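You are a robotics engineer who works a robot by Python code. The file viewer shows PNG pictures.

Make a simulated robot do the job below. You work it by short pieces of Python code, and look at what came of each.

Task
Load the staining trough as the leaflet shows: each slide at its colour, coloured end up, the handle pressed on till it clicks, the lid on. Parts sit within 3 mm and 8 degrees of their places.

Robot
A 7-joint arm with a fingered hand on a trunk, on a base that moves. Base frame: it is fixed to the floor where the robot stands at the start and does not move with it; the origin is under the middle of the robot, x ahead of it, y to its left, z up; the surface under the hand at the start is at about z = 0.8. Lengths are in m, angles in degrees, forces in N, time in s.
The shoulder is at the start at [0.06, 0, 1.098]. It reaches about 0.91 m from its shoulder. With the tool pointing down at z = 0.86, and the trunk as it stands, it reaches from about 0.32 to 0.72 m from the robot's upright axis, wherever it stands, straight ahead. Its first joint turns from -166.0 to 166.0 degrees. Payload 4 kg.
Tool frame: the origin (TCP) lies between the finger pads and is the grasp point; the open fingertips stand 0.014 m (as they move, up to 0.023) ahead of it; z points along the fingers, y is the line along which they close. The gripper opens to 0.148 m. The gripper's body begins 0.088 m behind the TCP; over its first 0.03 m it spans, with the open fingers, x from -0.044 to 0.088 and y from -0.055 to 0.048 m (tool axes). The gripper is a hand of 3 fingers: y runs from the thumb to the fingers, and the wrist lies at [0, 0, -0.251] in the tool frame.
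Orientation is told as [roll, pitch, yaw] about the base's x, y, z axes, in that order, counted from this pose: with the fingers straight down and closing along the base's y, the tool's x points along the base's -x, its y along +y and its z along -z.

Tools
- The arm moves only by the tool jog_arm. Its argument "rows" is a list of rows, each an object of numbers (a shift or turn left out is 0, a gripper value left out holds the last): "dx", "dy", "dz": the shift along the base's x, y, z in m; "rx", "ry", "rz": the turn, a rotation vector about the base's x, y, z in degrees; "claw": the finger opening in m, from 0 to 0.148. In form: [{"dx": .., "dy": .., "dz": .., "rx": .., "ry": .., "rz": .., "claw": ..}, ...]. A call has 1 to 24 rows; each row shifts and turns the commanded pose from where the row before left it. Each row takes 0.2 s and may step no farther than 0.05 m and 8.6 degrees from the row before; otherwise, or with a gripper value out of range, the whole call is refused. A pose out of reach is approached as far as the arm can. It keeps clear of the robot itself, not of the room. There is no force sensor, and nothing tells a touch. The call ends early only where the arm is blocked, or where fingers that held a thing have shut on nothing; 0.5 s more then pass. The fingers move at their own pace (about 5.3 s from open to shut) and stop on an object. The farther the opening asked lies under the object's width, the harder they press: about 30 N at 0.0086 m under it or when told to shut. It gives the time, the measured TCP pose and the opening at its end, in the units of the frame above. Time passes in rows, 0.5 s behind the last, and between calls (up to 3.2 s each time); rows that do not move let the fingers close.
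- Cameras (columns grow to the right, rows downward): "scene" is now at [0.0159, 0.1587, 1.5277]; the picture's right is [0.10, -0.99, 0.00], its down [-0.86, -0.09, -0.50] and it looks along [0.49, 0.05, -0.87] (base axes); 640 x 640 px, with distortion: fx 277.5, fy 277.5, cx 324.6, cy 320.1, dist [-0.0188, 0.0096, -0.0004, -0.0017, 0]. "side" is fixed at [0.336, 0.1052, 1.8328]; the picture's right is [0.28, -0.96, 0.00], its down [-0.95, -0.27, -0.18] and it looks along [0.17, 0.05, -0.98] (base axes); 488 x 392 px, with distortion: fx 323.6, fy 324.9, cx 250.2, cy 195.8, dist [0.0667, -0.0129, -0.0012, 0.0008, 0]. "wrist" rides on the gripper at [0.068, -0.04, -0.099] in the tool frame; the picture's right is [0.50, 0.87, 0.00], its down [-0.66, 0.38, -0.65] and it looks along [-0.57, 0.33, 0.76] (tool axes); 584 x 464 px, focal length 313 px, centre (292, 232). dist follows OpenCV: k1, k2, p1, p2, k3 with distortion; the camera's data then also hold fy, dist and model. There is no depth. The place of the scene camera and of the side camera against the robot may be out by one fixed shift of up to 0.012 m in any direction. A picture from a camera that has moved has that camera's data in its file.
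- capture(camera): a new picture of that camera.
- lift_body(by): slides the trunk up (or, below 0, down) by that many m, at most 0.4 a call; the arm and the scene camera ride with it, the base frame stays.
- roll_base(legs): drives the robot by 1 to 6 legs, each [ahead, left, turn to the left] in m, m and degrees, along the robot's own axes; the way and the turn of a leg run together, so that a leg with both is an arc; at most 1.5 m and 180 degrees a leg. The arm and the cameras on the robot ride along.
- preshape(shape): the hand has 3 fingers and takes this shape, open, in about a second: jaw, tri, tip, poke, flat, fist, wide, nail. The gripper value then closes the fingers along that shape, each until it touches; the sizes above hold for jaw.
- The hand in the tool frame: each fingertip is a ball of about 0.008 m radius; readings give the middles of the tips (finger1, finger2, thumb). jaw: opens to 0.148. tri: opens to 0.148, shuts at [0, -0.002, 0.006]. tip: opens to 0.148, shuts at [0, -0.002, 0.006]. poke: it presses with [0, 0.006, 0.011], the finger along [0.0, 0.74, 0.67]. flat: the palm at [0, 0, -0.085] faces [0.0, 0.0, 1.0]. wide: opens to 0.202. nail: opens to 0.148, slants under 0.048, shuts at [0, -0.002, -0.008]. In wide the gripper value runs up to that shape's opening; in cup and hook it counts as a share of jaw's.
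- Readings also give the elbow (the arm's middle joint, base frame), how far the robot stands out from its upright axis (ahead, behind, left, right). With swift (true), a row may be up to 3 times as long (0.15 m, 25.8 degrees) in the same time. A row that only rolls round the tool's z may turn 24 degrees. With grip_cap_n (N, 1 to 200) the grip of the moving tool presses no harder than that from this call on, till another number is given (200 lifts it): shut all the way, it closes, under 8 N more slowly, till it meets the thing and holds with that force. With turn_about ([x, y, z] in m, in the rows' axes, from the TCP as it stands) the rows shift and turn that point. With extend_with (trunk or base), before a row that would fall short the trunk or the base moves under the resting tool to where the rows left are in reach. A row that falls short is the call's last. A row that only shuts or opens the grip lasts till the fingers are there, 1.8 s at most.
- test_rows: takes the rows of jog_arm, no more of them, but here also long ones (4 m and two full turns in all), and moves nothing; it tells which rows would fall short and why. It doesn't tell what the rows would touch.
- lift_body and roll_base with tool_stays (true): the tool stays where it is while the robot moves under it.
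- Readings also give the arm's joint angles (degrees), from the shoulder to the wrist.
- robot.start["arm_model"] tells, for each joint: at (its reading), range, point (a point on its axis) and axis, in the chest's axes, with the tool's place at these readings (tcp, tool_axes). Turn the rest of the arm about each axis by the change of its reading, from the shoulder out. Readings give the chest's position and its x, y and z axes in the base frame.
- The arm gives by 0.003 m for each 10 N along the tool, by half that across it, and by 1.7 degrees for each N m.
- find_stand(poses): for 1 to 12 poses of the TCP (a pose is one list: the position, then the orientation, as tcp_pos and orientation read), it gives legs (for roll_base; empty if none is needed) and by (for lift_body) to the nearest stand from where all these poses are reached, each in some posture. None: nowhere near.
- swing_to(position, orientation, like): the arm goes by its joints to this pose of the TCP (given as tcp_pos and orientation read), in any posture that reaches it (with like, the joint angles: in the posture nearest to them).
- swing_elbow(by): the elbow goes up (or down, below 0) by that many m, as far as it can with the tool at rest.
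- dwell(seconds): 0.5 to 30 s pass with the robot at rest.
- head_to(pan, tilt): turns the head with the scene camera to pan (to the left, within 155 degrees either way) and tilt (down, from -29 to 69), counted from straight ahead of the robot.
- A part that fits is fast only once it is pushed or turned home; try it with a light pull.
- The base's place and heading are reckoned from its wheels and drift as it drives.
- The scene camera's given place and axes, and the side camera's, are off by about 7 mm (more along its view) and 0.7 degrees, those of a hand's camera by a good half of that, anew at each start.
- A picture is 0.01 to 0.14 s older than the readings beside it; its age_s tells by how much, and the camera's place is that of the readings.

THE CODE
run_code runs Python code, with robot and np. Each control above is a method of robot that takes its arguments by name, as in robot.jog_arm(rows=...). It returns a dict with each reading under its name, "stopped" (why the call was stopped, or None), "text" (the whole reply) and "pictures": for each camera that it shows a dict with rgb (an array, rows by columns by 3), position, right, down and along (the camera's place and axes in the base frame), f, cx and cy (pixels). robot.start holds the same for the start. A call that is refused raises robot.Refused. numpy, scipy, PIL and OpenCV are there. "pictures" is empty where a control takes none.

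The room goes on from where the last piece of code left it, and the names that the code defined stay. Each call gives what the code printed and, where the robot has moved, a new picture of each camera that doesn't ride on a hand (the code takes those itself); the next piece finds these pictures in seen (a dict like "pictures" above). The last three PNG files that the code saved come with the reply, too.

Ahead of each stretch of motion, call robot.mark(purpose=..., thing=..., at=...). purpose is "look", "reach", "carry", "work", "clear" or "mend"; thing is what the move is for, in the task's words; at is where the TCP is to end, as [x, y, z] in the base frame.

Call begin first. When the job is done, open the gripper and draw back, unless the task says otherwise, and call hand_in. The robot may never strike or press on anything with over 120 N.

Request:
begin()

```text
The code runs in /workdir/runs/start0.
time_s: 0.0
tcp_pos: [0.3909, -0.0557, 1.1394]
orientation: [0.0, 0.1, 0.0]
opening: 0.148
shape: jaw
fingertips: [[0.0699, 0.0415, 0.0059], [-0.071, 0.041, 0.0063], [-0.0005, -0.0822, 0.0054]]
joint angles: [-10.1, -4.0, -18.7, 108.1, -1.3, 75.7, -98.2]
elbow: [0.0739, -0.0103, 1.4346]
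trunk travel left (down, up): [-0.533, 0.057]
robot x, y, heading: [-0.0031, 0.0011, -0.3]
stands out: [0.475, 0.285, 0.335, 0.261]
chest position: [0.0005, 0.0002, 1.0981]
chest axes: [[1.0, 0.0, 0.0], [0.0, 1.0, -0.0001], [0.0, 0.0001, 1.0]]
head pan, tilt: [5.8, 60.3]
at 0 s; pictures: scene, side
```

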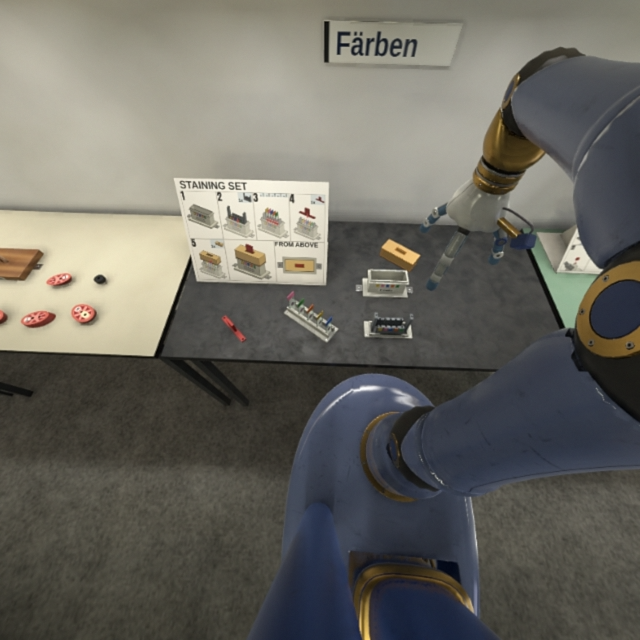

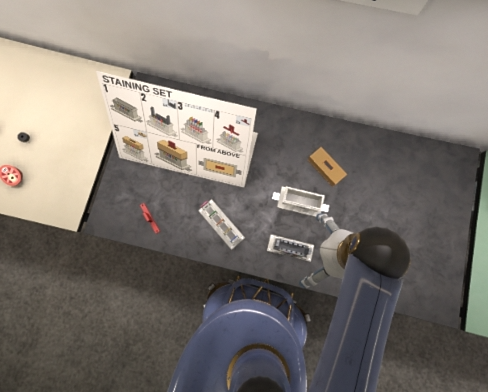

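```python
from PIL import Image
import cv2
print(robot.start.keys())
P=robot.start['pictures']
for k,v in P.items():
    print(k,{a:b for a,b in v.items() if a!='rgb'})
def crop(pic,box,s,name):
    im=Image.fromarray(pic['rgb']).crop(box)
    im=im.resize((int(im.width*s),int(im.height*s)),Image.LANCZOS); im.save(name)
crop(P['scene'],(165,170,340,295),7,'a.png')
crop(P['scene'],(210,230,440,355),6,'b.png')
w=robot.capture(camera='wrist')
print(w['text'])
Image.fromarray(w['pictures']['wrist']['rgb']).resize((1168,928),Image.LANCZOS).save('c.png')
print(robot.start['arm_model'])
```

```text
dict_keys(['stopped', 'text', 'time_s', 'tcp_pos', 'orientation', 'opening', 'shape', 'fingertips', 'joint angles', 'elbow', 'trunk travel left (down, up)', 'robot x, y, heading', 'stands out', 'chest position', 'chest axes', 'head pan, tilt', 'pictures', 'arm_model'])
scene {'position': array([0.0159, 0.1587, 1.5277]), 'right': array([ 1.009e-01, -9.949e-01,  1.000e-04]), 'down': array([-0.8641, -0.0877, -0.4956]), 'along': array([ 0.4931,  0.05  , -0.8685]), 'f': 277.5, 'cx': 324.6, 'cy': 320.1, 'fy': 277.5, 'dist': array([-0.0188,  0.0096, -0.0004, -0.0017,  0.    ]), 'model': 'radial', 'age_s': 0.019}
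wrist {'position': array([ 0.3245, -0.0969,  1.2419]), 'right': array([-5.002e-01,  8.659e-01, -1.000e-04]), 'down': array([0.6547, 0.3782, 0.6545]), 'along': array([ 0.5668,  0.3273, -0.7561]), 'f': 312.8, 'cx': 292.0, 'cy': 232.0, 'age_s': 0.034}
side {'position': array([0.336 , 0.1052, 1.8328]), 'right': array([ 0.2769, -0.9609,  0.    ]), 'down': array([-0.9452, -0.2724, -0.18  ]), 'along': array([ 0.1729,  0.0498, -0.9837]), 'f': 323.6, 'cx': 250.2, 'cy': 195.8, 'fy': 324.9, 'dist': array([ 0.0667, -0.0129, -0.0012,  0.0008,  0.    ]), 'model': 'radial', 'age_s': 0.041}
taken
{'at': [-10.13, -4.0, -18.7, 108.09, -1.32, 75.7, -98.2], 'range': [[-164.0, 164.0], [-84.0, 118.0], [-147.0, 147.0], [2.0, 147.0], [-164.0, 164.0], [-115.0, 115.0], [-172.0, 172.0]], 'point': [[0.06, 0.0, -0.1617], [0.06, -0.0001, 0.0002], [0.053, -0.0013, 0.1009], [0.0729, -0.0097, 0.3384], [0.1809, -0.0261, 0.3482], [0.3919, -0.0565, 0.2939], [0.3919, -0.0565, 0.2239]], 'axis': [[0.0, 0.0001, -1.0], [-0.1758, 0.9844, 0.0], [-0.0687, -0.0123, 0.9976], [0.1482, 0.9887, 0.0224], [0.9591, -0.1382, -0.2469], [0.1427, 0.9898, 0.0001], [0.0, 0.0001, -1.0]], 'slides': [False, False, False, False, False, False, False], 'tcp': [0.3919, -0.0565, 0.0432], 'tool_axes': [[-1.0, 0.0, 0.0], [0.0, 1.0, 0.0001], [0.0, 0.0001, -1.0]]}
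at 0 s; pictures: a.png, b.png, c.png
```

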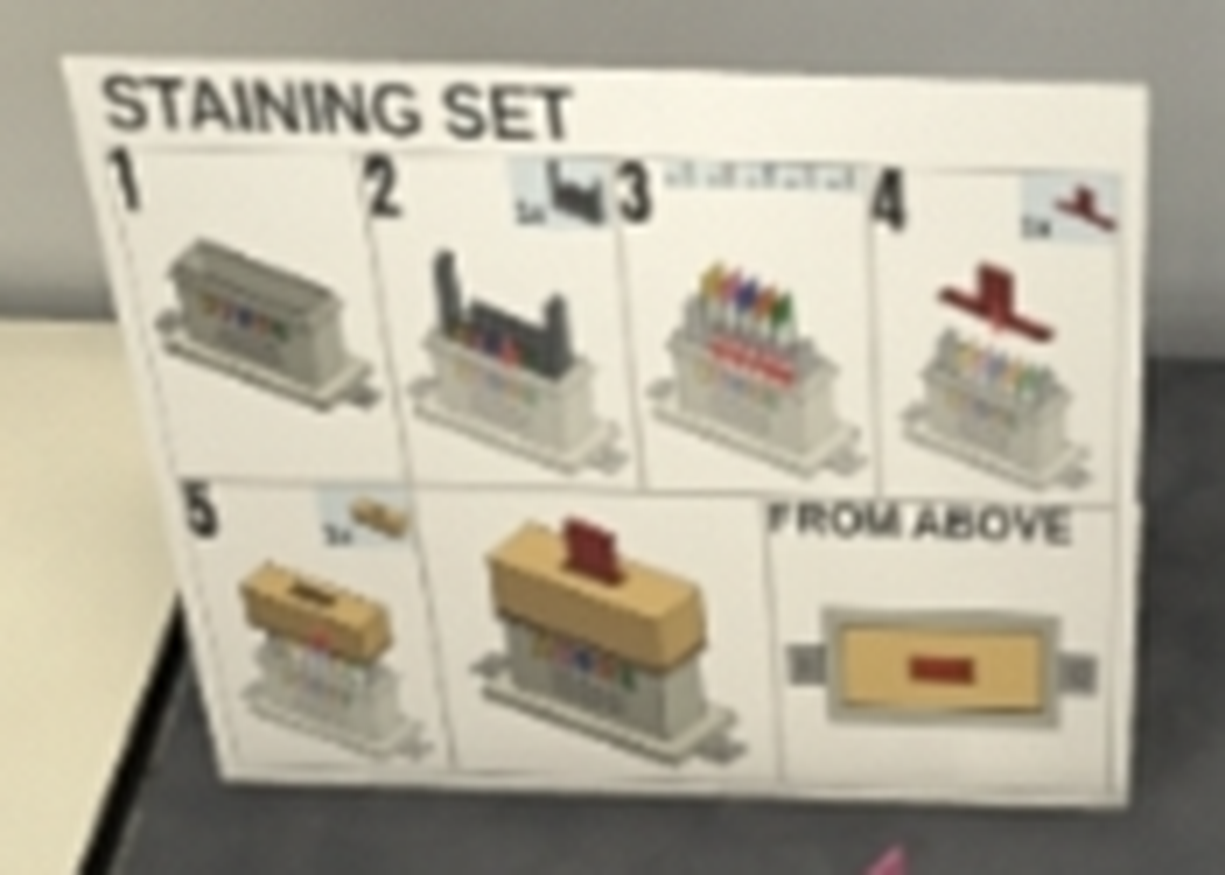

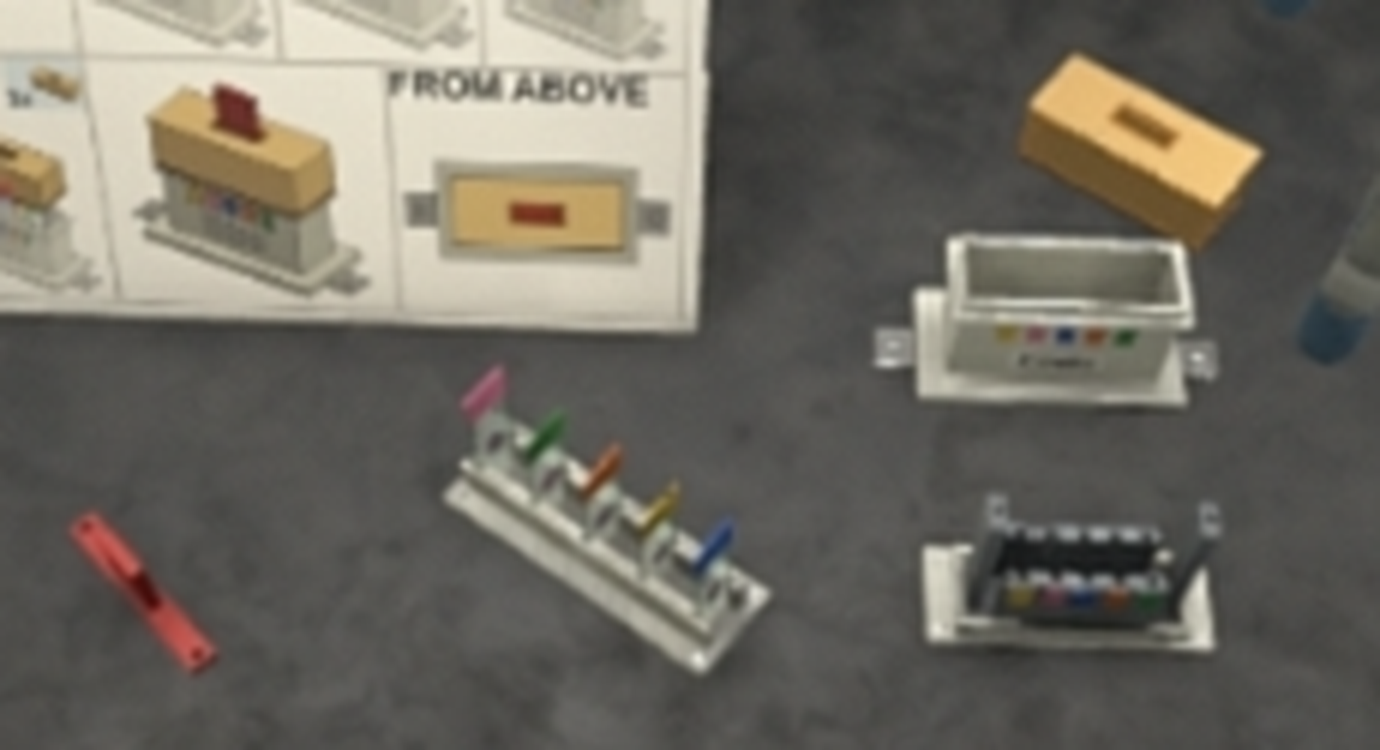

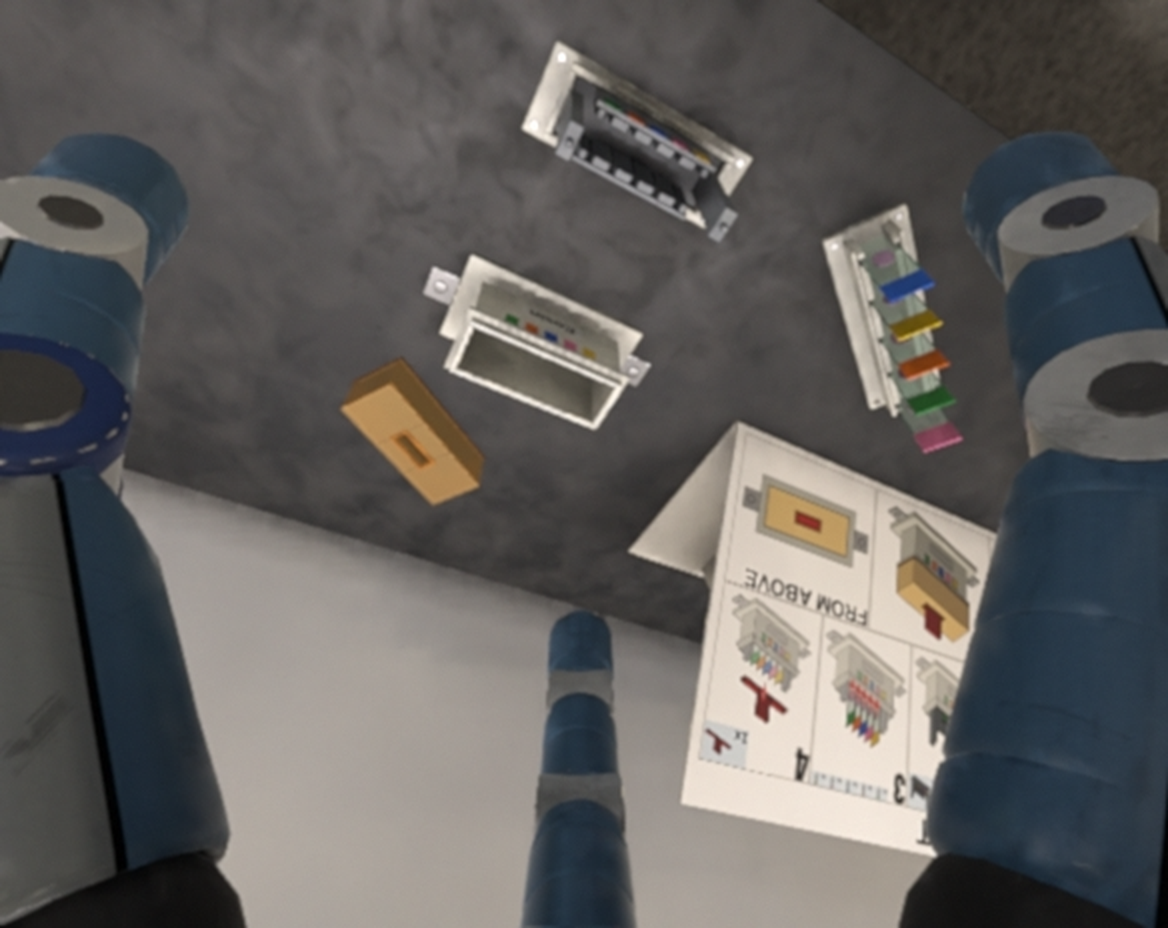

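```python
W0=w['pictures']['wrist']
def avgcap(cam,n=6):
    ps=[robot.capture(camera=cam)['pictures'][cam] for i in range(n)]
    p=dict(ps[-1]); a=np.stack([q['rgb'].astype(float) for q in ps]); print(cam,'noise',a.std(0).mean())
    p['rgb']=np.clip(a.mean(0)+.5,0,255).astype(np.uint8); return p
W0=avgcap('wrist'); S0=avgcap('scene'); D0=avgcap('side')
crop(W0,(200,10,390,230),5,'a.png')
crop(W0,(390,90,500,235),7,'b.png')
crop(D0,(130,135,360,275),6,'c.png')
```

```text
wrist noise 3.6869446056798916
scene noise 0.6893345864883418
side noise 0.7148364342524861
at 0 s; pictures: a.png, b.png, c.png
```

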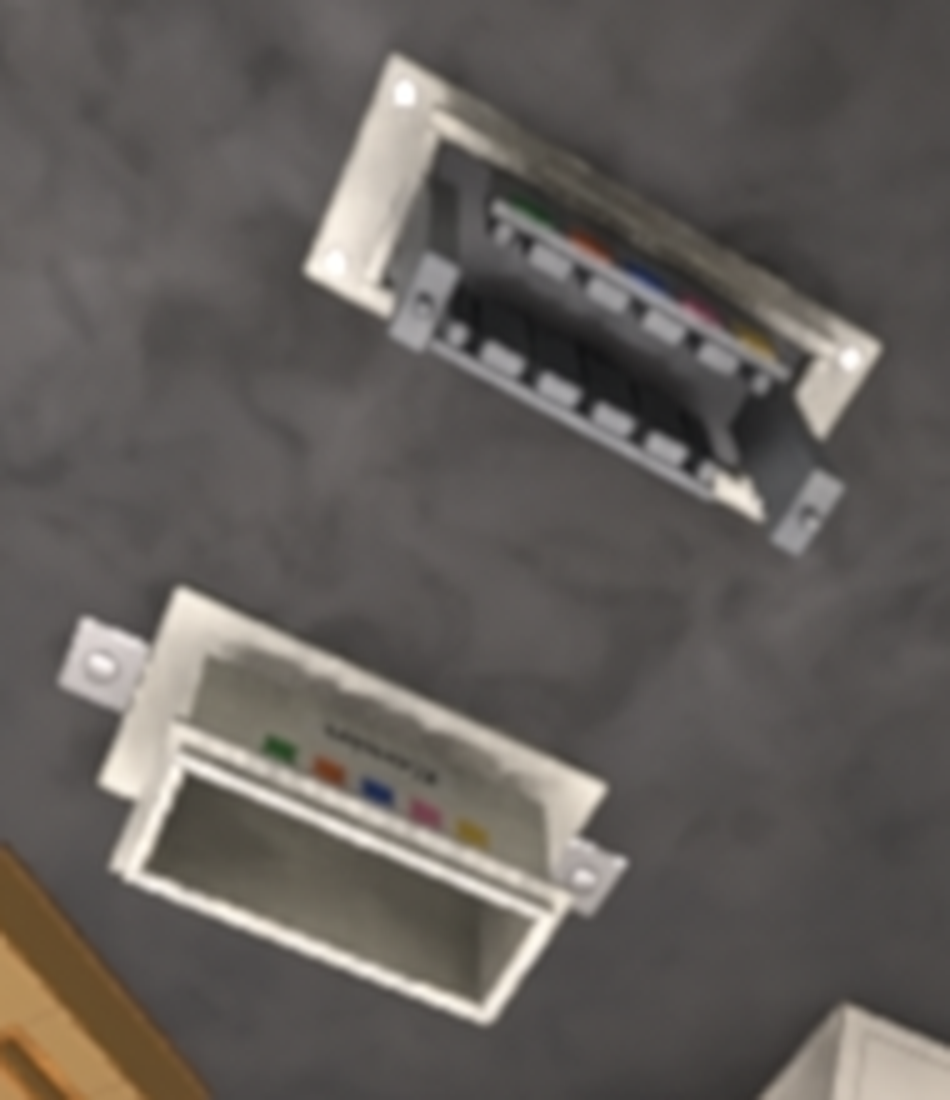

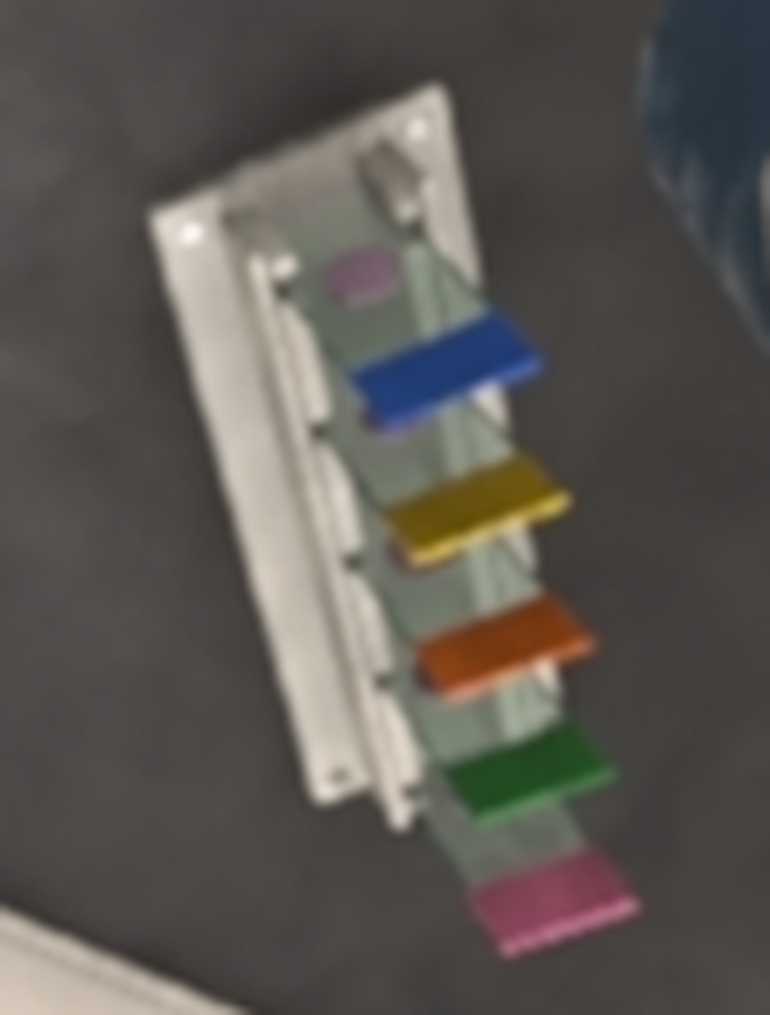

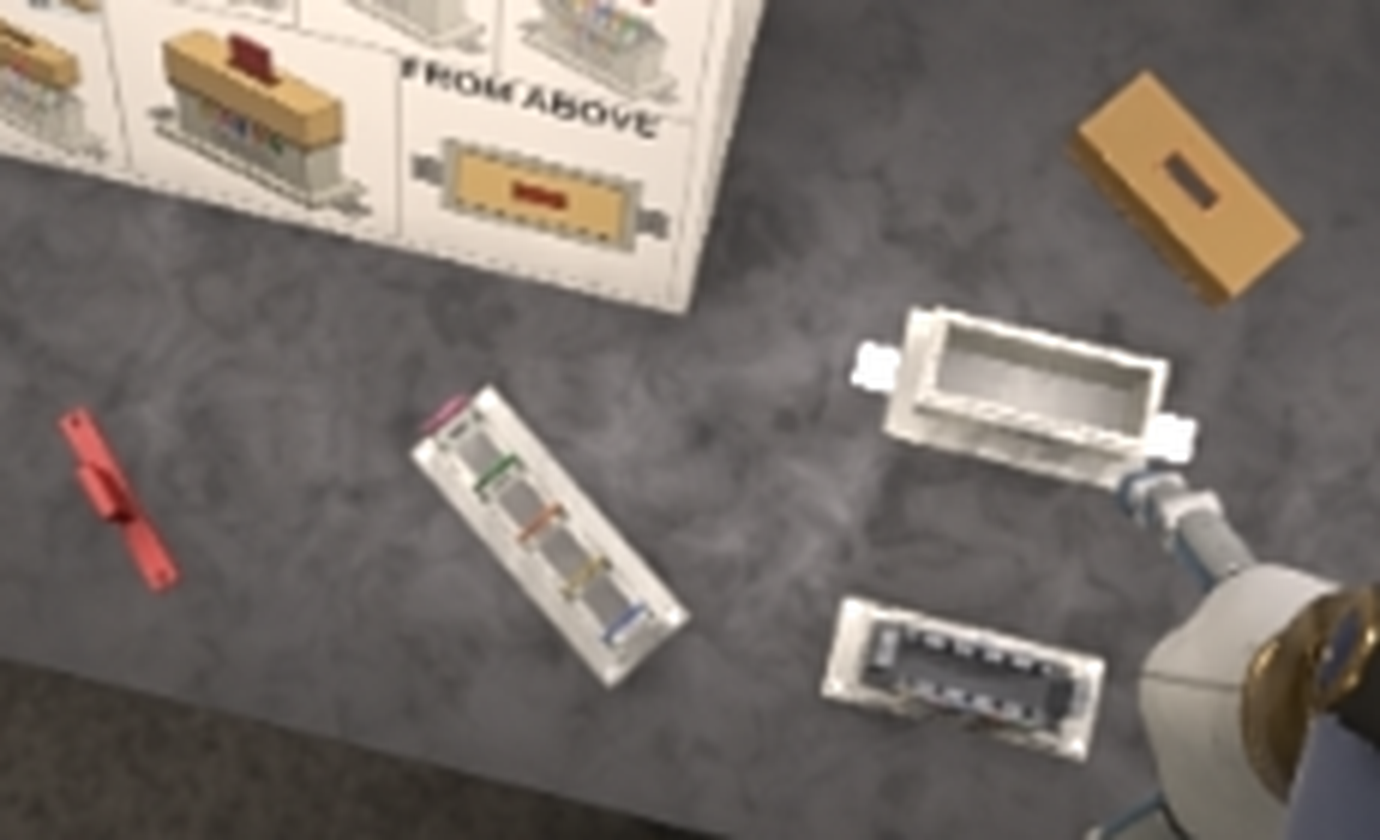

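```python
from scipy.spatial.transform import Rotation as Rot
from scipy.optimize import least_squares
from PIL import ImageDraw
np.set_printoptions(precision=4,suppress=True,linewidth=160)
def camR(p):
    R=np.stack([p['right'],p['down'],p['along']],1); u,s,vt=np.linalg.svd(R); return u@vt
def K(p): return np.array([[p['f'],0,p['cx']],[0,p.get('fy',p['f']),p['cy']],[0,0,1.]])
def ray(p,uv):
    d=p.get('dist',np.zeros(5))
    n=cv2.undistortPoints(np.array([[uv]],float),K(p),np.array(d,float))[0,0]
    v=camR(p)@np.array([n[0],n[1],1]); return np.array(p['position']),v/np.linalg.norm(v)
def proj(p,X):
    X=np.atleast_2d(X).astype(float); Xc=(X-p['position'])@camR(p)
    return cv2.projectPoints(Xc,np.zeros(3),np.zeros(3),K(p),np.array(p.get('dist',np.zeros(5)),float))[0][:,0]
def onz(p,uv,z):
    o,v=ray(p,uv); return o+v*(z-o[2])/v[2]
def tri(obs):
    A=np.zeros((3,3));b=np.zeros(3)
    for p,uv in obs:
        o,v=ray(p,uv);M=np.eye(3)-np.outer(v,v);A+=M;b+=M@o
    X=np.linalg.solve(A,b)
    r=least_squares(lambda X:np.concatenate([proj(p,X)[0]-uv for p,uv in obs]),X)
    return r.x,r.fun
wa=lambda x,y:(200+x/5,10+y/5); wb=lambda x,y:(390+x/7,90+y/7); dc=lambda x,y:(130+x/6,135+y/6); sb=lambda x,y:(210+x/6,230+y/6); wc=lambda x,y:(x/2,y/2)
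O={
'tray_nr':[(W0,wa(395,52)),(D0,dc(1085,760)),(S0,sb(1216,651))],
'tray_fr':[(W0,wa(303,270)),(D0,dc(1105,660))],
'tray_nl':[(W0,wa(882,345)),(D0,dc(822,693)),(S0,sb(925,645))],
'tr_nr':[(W0,wa(180,585)),(S0,sb(1187,406))],
'tr_nl':[(W0,wa(608,788)),(D0,dc(883,432)),(S0,sb(917,400))],
'scr_r':[(W0,wa(100,663)),(D0,dc(1172,440)),(S0,sb(1198,359))],
'scr_l':[(W0,wa(582,877)),(D0,dc(877,367)),(S0,sb(893,347))],
'rim_fr':[(W0,wa(125,875)),(D0,dc(1168,362)),(S0,sb(1182,240))],
'rim_fl':[(W0,wa(490,1025)),(D0,dc(938,308)),(S0,sb(950,235))],
'pin_r':[(W0,wa(424,305)),(D0,dc(1083,697)),(S0,sb(1210,516))],
'pin_l':[(W0,wa(808,518)),(D0,dc(887,648)),(S0,sb(997,508))],
'hold_nr':[(W0,wb(150,215)),(D0,dc(691,617)),(S0,sb(772,592))],
'hold_nl':[(W0,wb(442,83)),(D0,dc(611,688)),(S0,sb(703,673))],
'hold_fr':[(W0,wb(315,805)),(D0,dc(489,384))],
'blue':[(W0,wb(465,395)),(D0,dc(623,625)),(S0,sb(714,538))],
'yellow':[(W0,wb(492,528)),(D0,dc(584,578)),(S0,sb(660,502))],
'orange':[(W0,wb(520,668)),(D0,dc(540,522)),(S0,sb(601,465))],
'green':[(W0,wb(547,793)),(D0,dc(495,473)),(S0,sb(545,430))],
'pink':[(W0,wb(571,928)),(D0,dc(444,412)),(S0,sb(483,385))],
'lid_a':[(W0,wc(342,408)),(D0,dc(1304,236)),(S0,sb(1264,152))],
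'lid_b':[(W0,wc(435,504)),(D0,dc(1146,68)),(S0,sb(1076,53))],
'lid_c':[(W0,wc(480,485)),(D0,dc(1077,130)),(S0,sb(1030,103))],
'h_a':[(D0,dc(76,423)),(S0,sb(87,526))],
'h_b':[(D0,dc(161,575)),(S0,sb(199,655))],
}
for k,o in O.items():
    X,r=tri(o); print(k,X,r.round(1))
```

```text
tray_nr [ 0.3794 -0.081   0.7934] [ 1.6  2.   0.2 -3.   6.4  5.9]
tray_fr [ 0.4277 -0.0817  0.8077] [ 0.8 -0.4  1.7 -1.4]
tray_nl [0.3726 0.0639 0.7888] [ 0.9  1.8 -1.1 -2.8  4.8  5.2]
tr_nr [ 0.5429 -0.0727  0.7628] [0.2 2.8 2.6 5.5]
tr_nl [0.5178 0.072  0.7945] [ 1.2  0.8 -1.6 -3.8  4.9  3.7]
scr_r [ 0.561  -0.0838  0.7904] [ 2.3  0.9 -0.  -4.4  6.2  4.3]
scr_l [0.5521 0.0846 0.7913] [ 1.3  0.9 -1.7 -3.8  5.1  4. ]
rim_fr [ 0.5817 -0.0564  0.861 ] [ 1.6  1.1 -1.2 -3.9  6.   4.5]
rim_fl [0.5784 0.0633 0.8565] [ 1.6  0.7 -1.4 -4.2  5.3  4. ]
pin_r [ 0.4067 -0.0566  0.8729] [ 1.5  1.8 -0.3 -3.8  6.3  6.2]
pin_l [0.4015 0.0431 0.8747] [ 1.   1.7 -1.1 -3.6  5.1  5.7]
hold_nr [0.3905 0.142  0.7959] [ 0.7  1.9 -1.3 -2.6  4.3  5.1]
hold_nl [0.3419 0.1717 0.7983] [ 0.6  2.1 -1.4 -2.2  4.4  5.4]
hold_fr [0.4747 0.2731 0.8066] [ 0.3 -0.3  0.5 -0.7]
blue [0.3745 0.1715 0.8755] [ 0.6  1.6 -1.7 -3.1  4.3  5. ]
yellow [0.3906 0.1973 0.8755] [ 0.5  1.6 -2.  -3.   4.4  5. ]
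orange [0.4092 0.2269 0.8752] [ 0.4  1.5 -2.4 -2.5  4.2  4.4]
green [0.4267 0.2555 0.8757] [ 0.4  1.3 -2.4 -2.7  4.1  4. ]
pink [0.4483 0.2885 0.8766] [ 0.4  1.3 -2.3 -2.5  3.9  3.9]
lid_a [ 0.6719 -0.1141  0.8382] [ 2.2  0.7 -0.6 -3.7  6.5  3.6]
lid_b [ 0.7381 -0.0109  0.8362] [ 1.8  0.7 -1.3 -3.5  5.7  3.5]
lid_c [0.6967 0.0154 0.8351] [ 1.9  0.7 -1.1 -3.9  5.7  3.7]
h_a [0.3887 0.4785 0.8332] [-3.3 -0.6  3.2  0.4]
h_b [0.3274 0.4102 0.8312] [-2.9 -0.6  2.7  0.3]
at 0 s; pictures: none, as the robot has not moved
```

```python
for i in range(3):
    w=robot.capture(camera='wrist'); print({k:v for k,v in w.items() if k!='pictures'}); p=w['pictures']['wrist']; print(p['position'],p['right'],p['along'])
def view(pic,box,s,name,pts=None,segs=None,grid=10,gamma=1.0):
    a=pic['rgb']
    if gamma!=1: a=(255*(a/255.)**gamma).astype(np.uint8)
    im=Image.fromarray(a).crop(box); im=im.resize((int(im.width*s),int(im.height*s)),Image.BICUBIC)
    d=ImageDraw.Draw(im)
    if grid:
        for x in range((box[0]//grid+1)*grid,box[2],grid):
            X=(x-box[0])*s; d.line([X,0,X,6],fill=(255,255,0)); d.text((X-8,7),str(x),fill=(255,255,0))
        for y in range((box[1]//grid+1)*grid,box[3],grid):
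            Y=(y-box[1])*s; d.line([0,Y,6,Y],fill=(255,255,0)); d.text((8,Y-5),str(y),fill=(255,255,0))
    T=lambda q:((q[0]-box[0])*s,(q[1]-box[1])*s)
    if segs is not None:
        for sg in segs:
            c=sg[2] if len(sg)>2 else (0,255,0)
            d.line([T(sg[0]),T(sg[1])],fill=c)
    if pts is not None:
        for q in pts:
            X,Y=T(q); d.line([X-4,Y,X+4,Y],fill=(255,0,0)); d.line([X,Y-4,X,Y+4],fill=(255,0,0))
    im.save(name); return im
view(S0,(405,160,550,300),7,'a.png')
view(D0,(285,200,385,300),9,'b.png')
im=Image.fromarray(W0['rgb']).crop((330,205,505,435)).rotate(180).resize((175*5,230*5),Image.LANCZOS); im.save('c.png')
```

```text
{'stopped': None, 'text': 'taken', 'taken': ''}
[ 0.3245 -0.0969  1.2419] [-0.5002  0.8659 -0.0001] [ 0.5668  0.3273 -0.7561]
{'stopped': None, 'text': 'taken', 'taken': ''}
[ 0.3245 -0.0969  1.2419] [-0.5002  0.8659 -0.0001] [ 0.5668  0.3273 -0.7561]
{'stopped': None, 'text': 'taken', 'taken': ''}
[ 0.3245 -0.0969  1.2419] [-0.5002  0.8659 -0.0001] [ 0.5668  0.3273 -0.7561]
at 0 s; pictures: a.png, b.png, c.png
```

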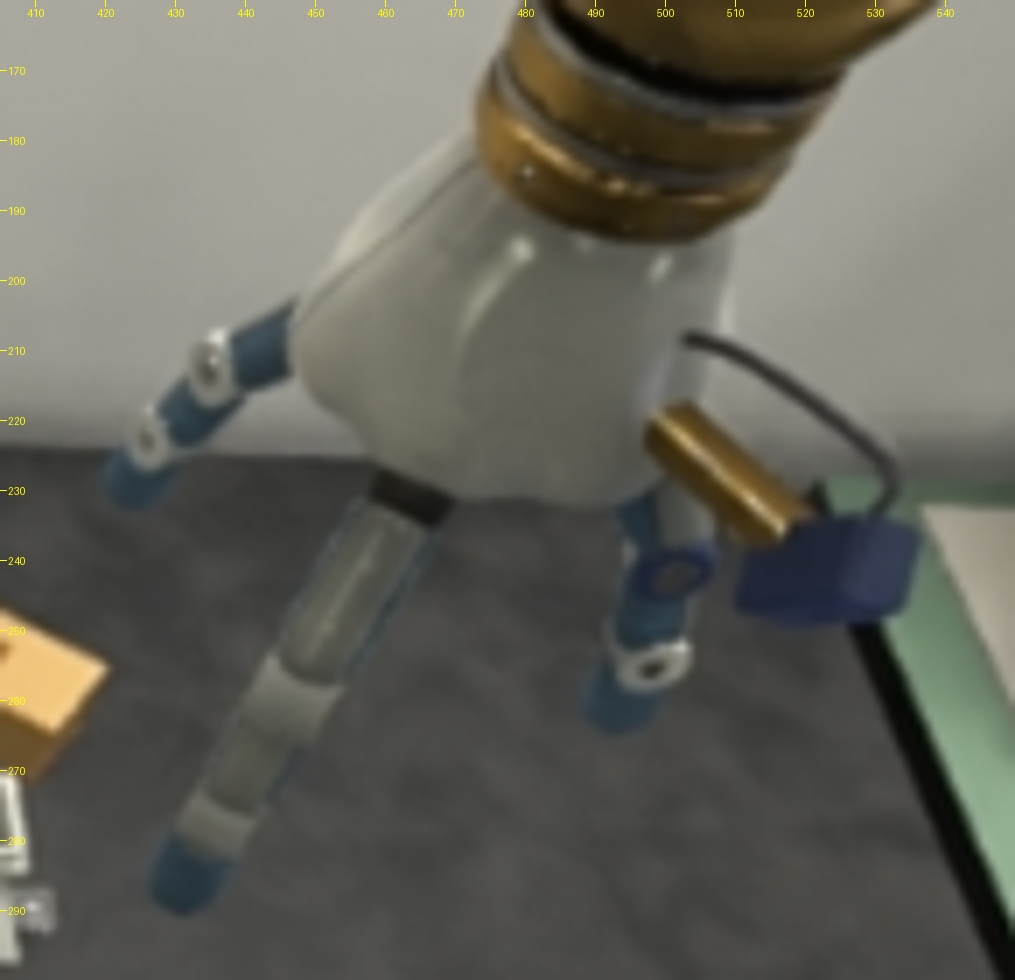

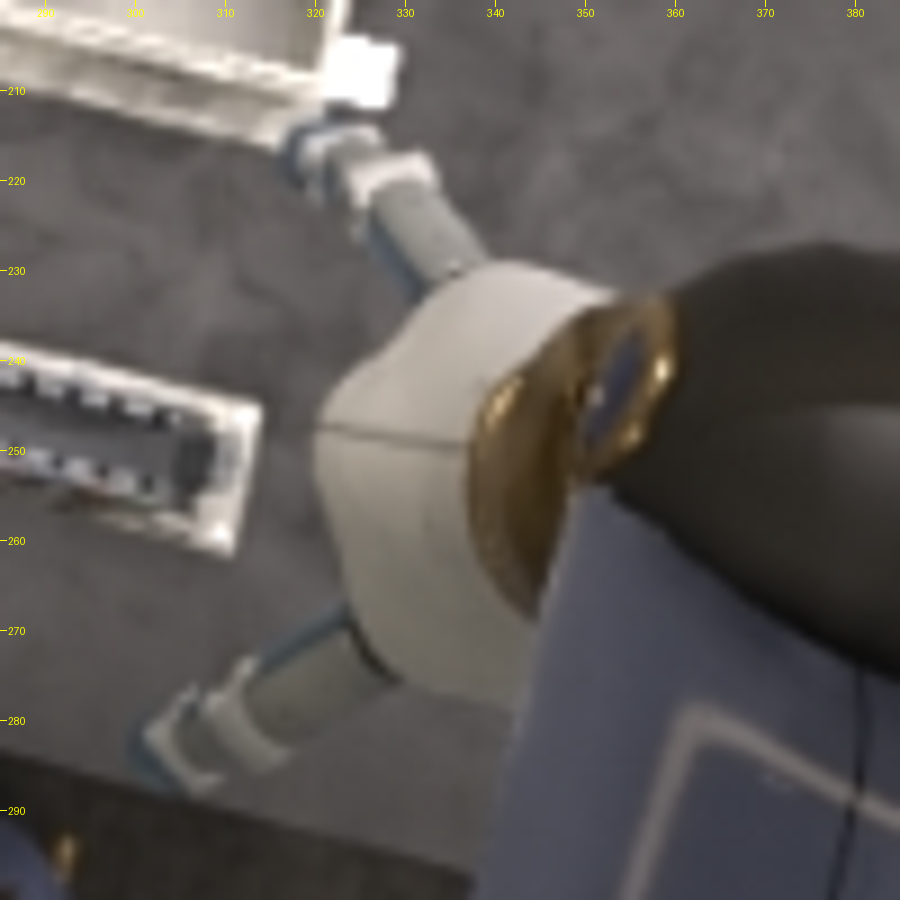

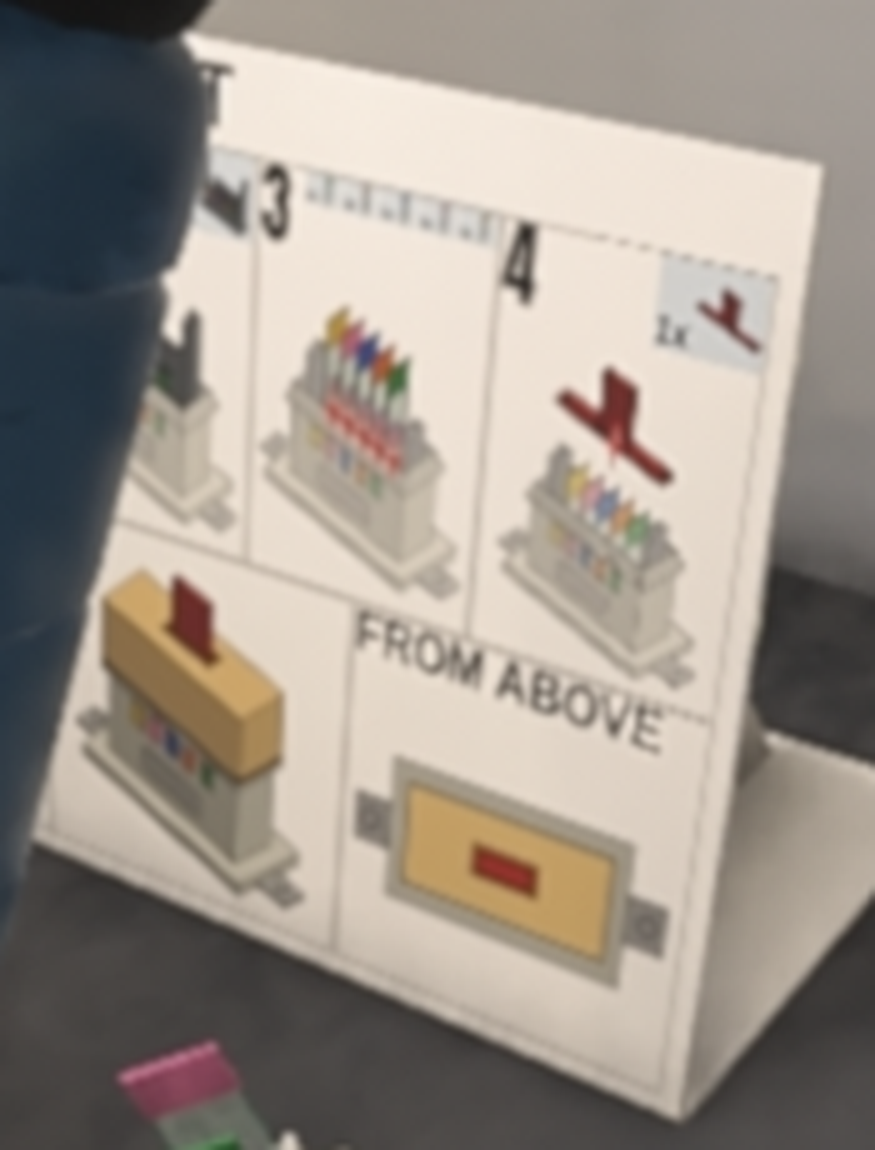

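```python
R0=np.diag([-1.,1,-1])
def Rrpy(o): return Rot.from_euler('xyz',o,degrees=True).as_matrix()@R0
def rpy(R): return Rot.from_matrix(R@R0.T).as_euler('xyz',degrees=True)
cmd={'p':np.array([0.3922,-0.0565,1.1415]),'R':Rrpy([0,0,0]),'claw':0.148}
LOG=[]; last=robot.start
def plan(wps,vmax=0.04,wmax=7.5,nmin=2,blend=True):
    # wps: list of (pos, rpy or None); smooth rows through them
    ps=[cmd['p']]+[np.array(w[0],float) for w in wps]; Rs=[cmd['R']]
    for w in wps: Rs.append(Rs[-1] if w[1] is None else (Rrpy(w[1]) if np.ndim(w[1])==1 else w[1]))
    vs=[w[2] if len(w)>2 else vmax for w in wps]
    L=[max(np.linalg.norm(ps[i+1]-ps[i])/vs[i],np.degrees(Rot.from_matrix(Rs[i+1]@Rs[i].T).magnitude())/wmax,1e-6) for i in range(len(wps))]
    S=np.concatenate([[0],np.cumsum(L)]); n=max(nmin,int(np.ceil(S[-1]+1.0)))
    wt=np.ones(n)
    if n>=3: wt[0]=wt[-1]=0.5
    s=np.cumsum(wt)/wt.sum()*S[-1]
    rows=[];p=ps[0];R=Rs[0]
    for t in s:
        i=min(np.searchsorted(S,t,side='left')-1,len(L)-1); i=max(i,0); a=min((t-S[i])/L[i],1)
        q=ps[i]+(ps[i+1]-ps[i])*a; Q=Rot.from_rotvec(Rot.from_matrix(Rs[i+1]@Rs[i].T).as_rotvec()*a).as_matrix()@Rs[i]
        d=q-p; r=Rot.from_matrix(Q@R.T).as_rotvec(degrees=True)
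        rows.append(dict(zip(['dx','dy','dz','rx','ry','rz'],map(float,list(d)+list(r))))); p,R=q,Q
    return rows,ps[-1],Rs[-1]
def show(r):
    print('stopped',r['stopped'],'t',r['time_s'],'tcp',r['tcp_pos'],r['orientation'],'cmd',cmd['p'],rpy(cmd['R']).round(2),'open',r['opening'],'tips',r['fingertips'],'q',r['joint angles'],'chest',r['chest position'])
def go(wps,claw=None,claw_at=0,**kw):
    global last
    ex={k:kw.pop(k) for k in ['grip_cap_n'] if k in kw}
    rows,p,R=plan(wps,**kw)
    if claw is not None: rows[min(claw_at,len(rows)-1)]['claw']=claw
    assert len(rows)<=24,len(rows)
    r=robot.jog_arm(rows=rows,**ex); cmd['p']=p; cmd['R']=R; last=r
    if claw is not None: cmd['claw']=claw
    LOG.append((p.copy(),R.copy(),{k:v for k,v in r.items() if k!='pictures'})); show(r)
    if r['stopped']: print(r['text'])
    return r
def grip(claw,n=1,**ex):
    global last
    r=robot.jog_arm(rows=[{'claw':claw}]*n,**ex); cmd['claw']=claw; last=r
    LOG.append((cmd['p'].copy(),cmd['R'].copy(),{k:v for k,v in r.items() if k!='pictures'})); show(r); return r
V={}
def snap(name,n=5):
    ps=[robot.capture(camera='wrist')['pictures']['wrist'] for i in range(n)]
    p=dict(ps[-1]); a=np.stack([q['rgb'].astype(float) for q in ps]); p['fl']=a.mean(0)
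    p['rgb']=np.clip(p['fl']+.5,0,255).astype(np.uint8)
    p['cmd']=(cmd['p'].copy(),cmd['R'].copy()); p['read']={k:v for k,v in last.items() if k!='pictures'}; V[name]=p
    print(name,'cam in cmd tool',cmd['R'].T@(p['position']-cmd['p']), 'first-last',np.abs(a[0]-a[-1]).mean().round(2))
    return p
snap('w0')
robot.mark(purpose='reach',thing='rack',at=[0.44,-0.005,0.868])
r=go([([0.415,-0.018,0.99],[0,0,-20])])
print(r['text'], r['pictures'].keys())
p=snap('w1'); view(p,(0,0,584,464),2,'a.png',grid=50)
```

```text
w0 cam in cmd tool [ 0.0677 -0.0404 -0.1004] first-last 2.67
stopped None t 1.6 tcp [0.4131, -0.0172, 0.9902] [0.0, 0.0, -20.1] cmd [ 0.415 -0.018  0.99 ] [  0.   0. -20.] open 0.148 tips [[0.0699, 0.0415, 0.0059], [-0.071, 0.041, 0.0063], [-0.0005, -0.0822, 0.0054]] q [-11.8, 8.9, -15.8, 122.2, 3.1, 49.2, -75.7] chest [0.0004, 0.0002, 1.0981]
time_s: 1.6
tcp_pos: [0.4131, -0.0172, 0.9902]
orientation: [0.0, 0.0, -20.1]
opening: 0.148
shape: jaw
fingertips: [[0.0699, 0.0415, 0.0059], [-0.071, 0.041, 0.0063], [-0.0005, -0.0822, 0.0054]]
joint angles: [-11.8, 8.9, -15.8, 122.2, 3.1, 49.2, -75.7]
elbow: [0.146, 0.0049, 1.4265]
joints allow a turn about the tool's z of: [310.0, -100.0]
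trunk travel left (down, up): [-0.533, 0.057]
robot x, y, heading: [-0.0031, 0.0011, -0.3]
stands out: [0.506, 0.285, 0.335, 0.261]
chest position: [0.0004, 0.0002, 1.0981]
chest axes: [[1.0, 0.0, 0.0001], [0.0, 1.0, -0.0001], [-0.0001, 0.0001, 1.0]]
head pan, tilt: [5.8, 60.3] dict_keys([])
w1 cam in cmd tool [ 0.0686 -0.0394 -0.0993] first-last 0.97
at 2 s; pictures: scene, side, a.png
```

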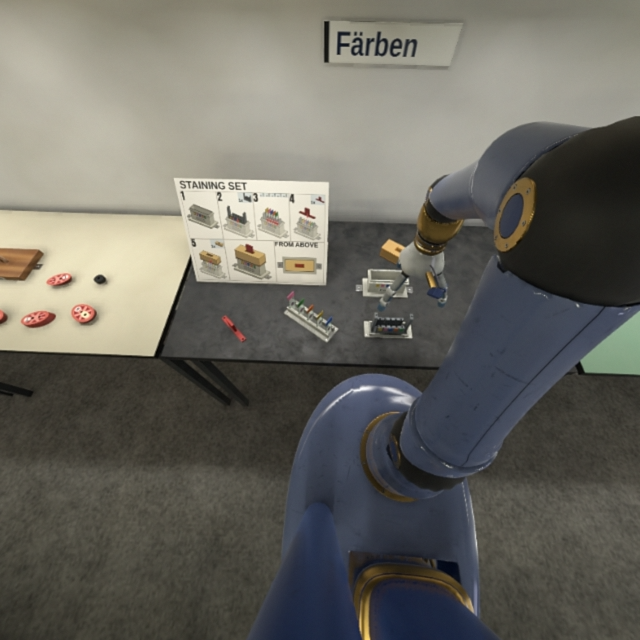

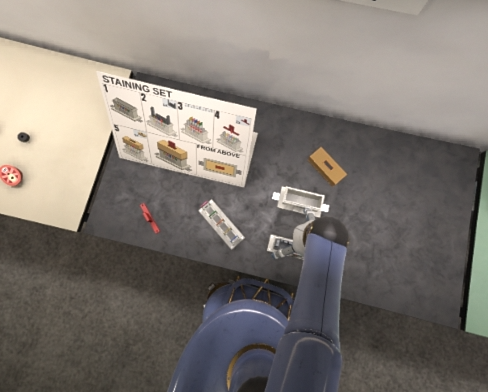

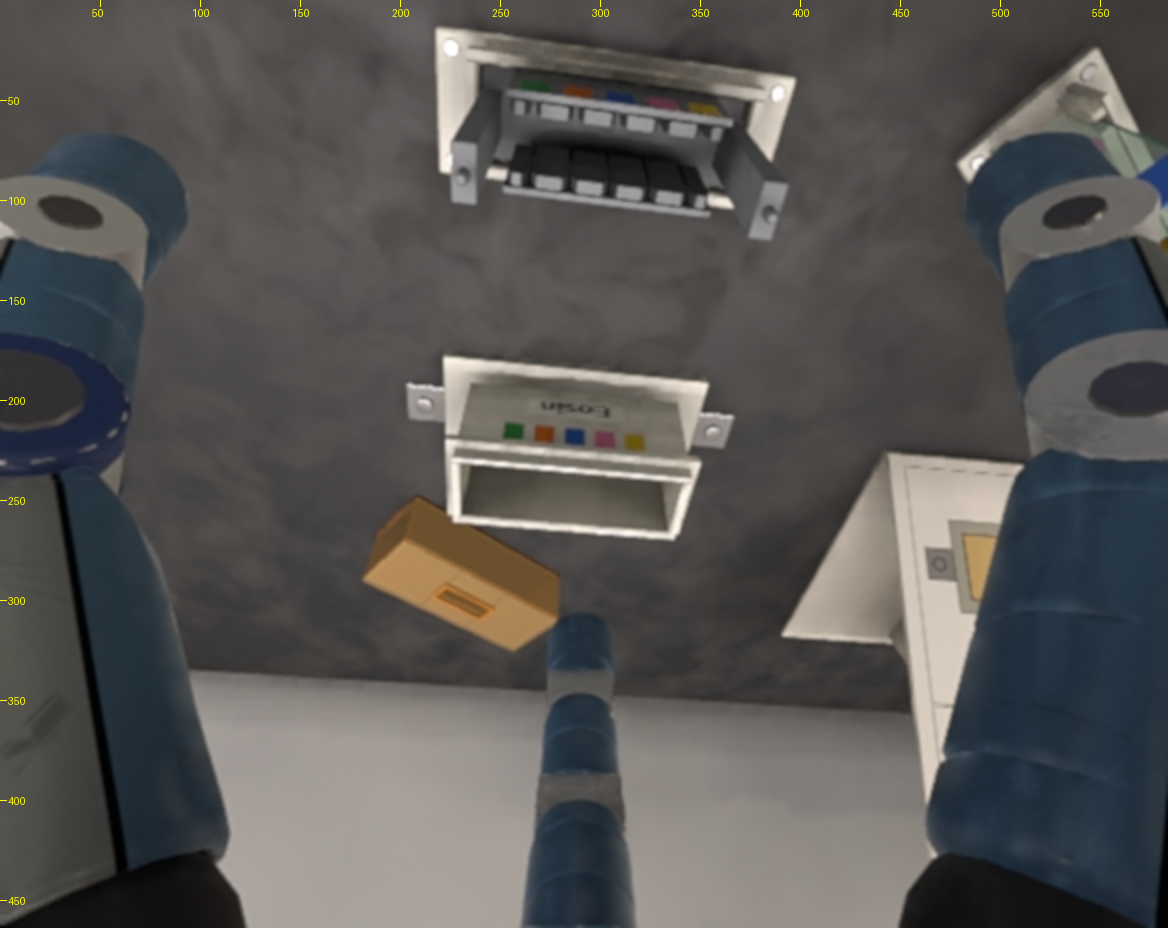

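```python
view(V['w1'],(210,5,405,130),7,'a.png',gamma=0.75)
view(V['w1'],(175,170,375,330),7,'b.png')
view(V['w1'],(464,15,584,135),7,'c.png',gamma=0.75)
```

```text
at 2 s; pictures: a.png, b.png, c.png
```

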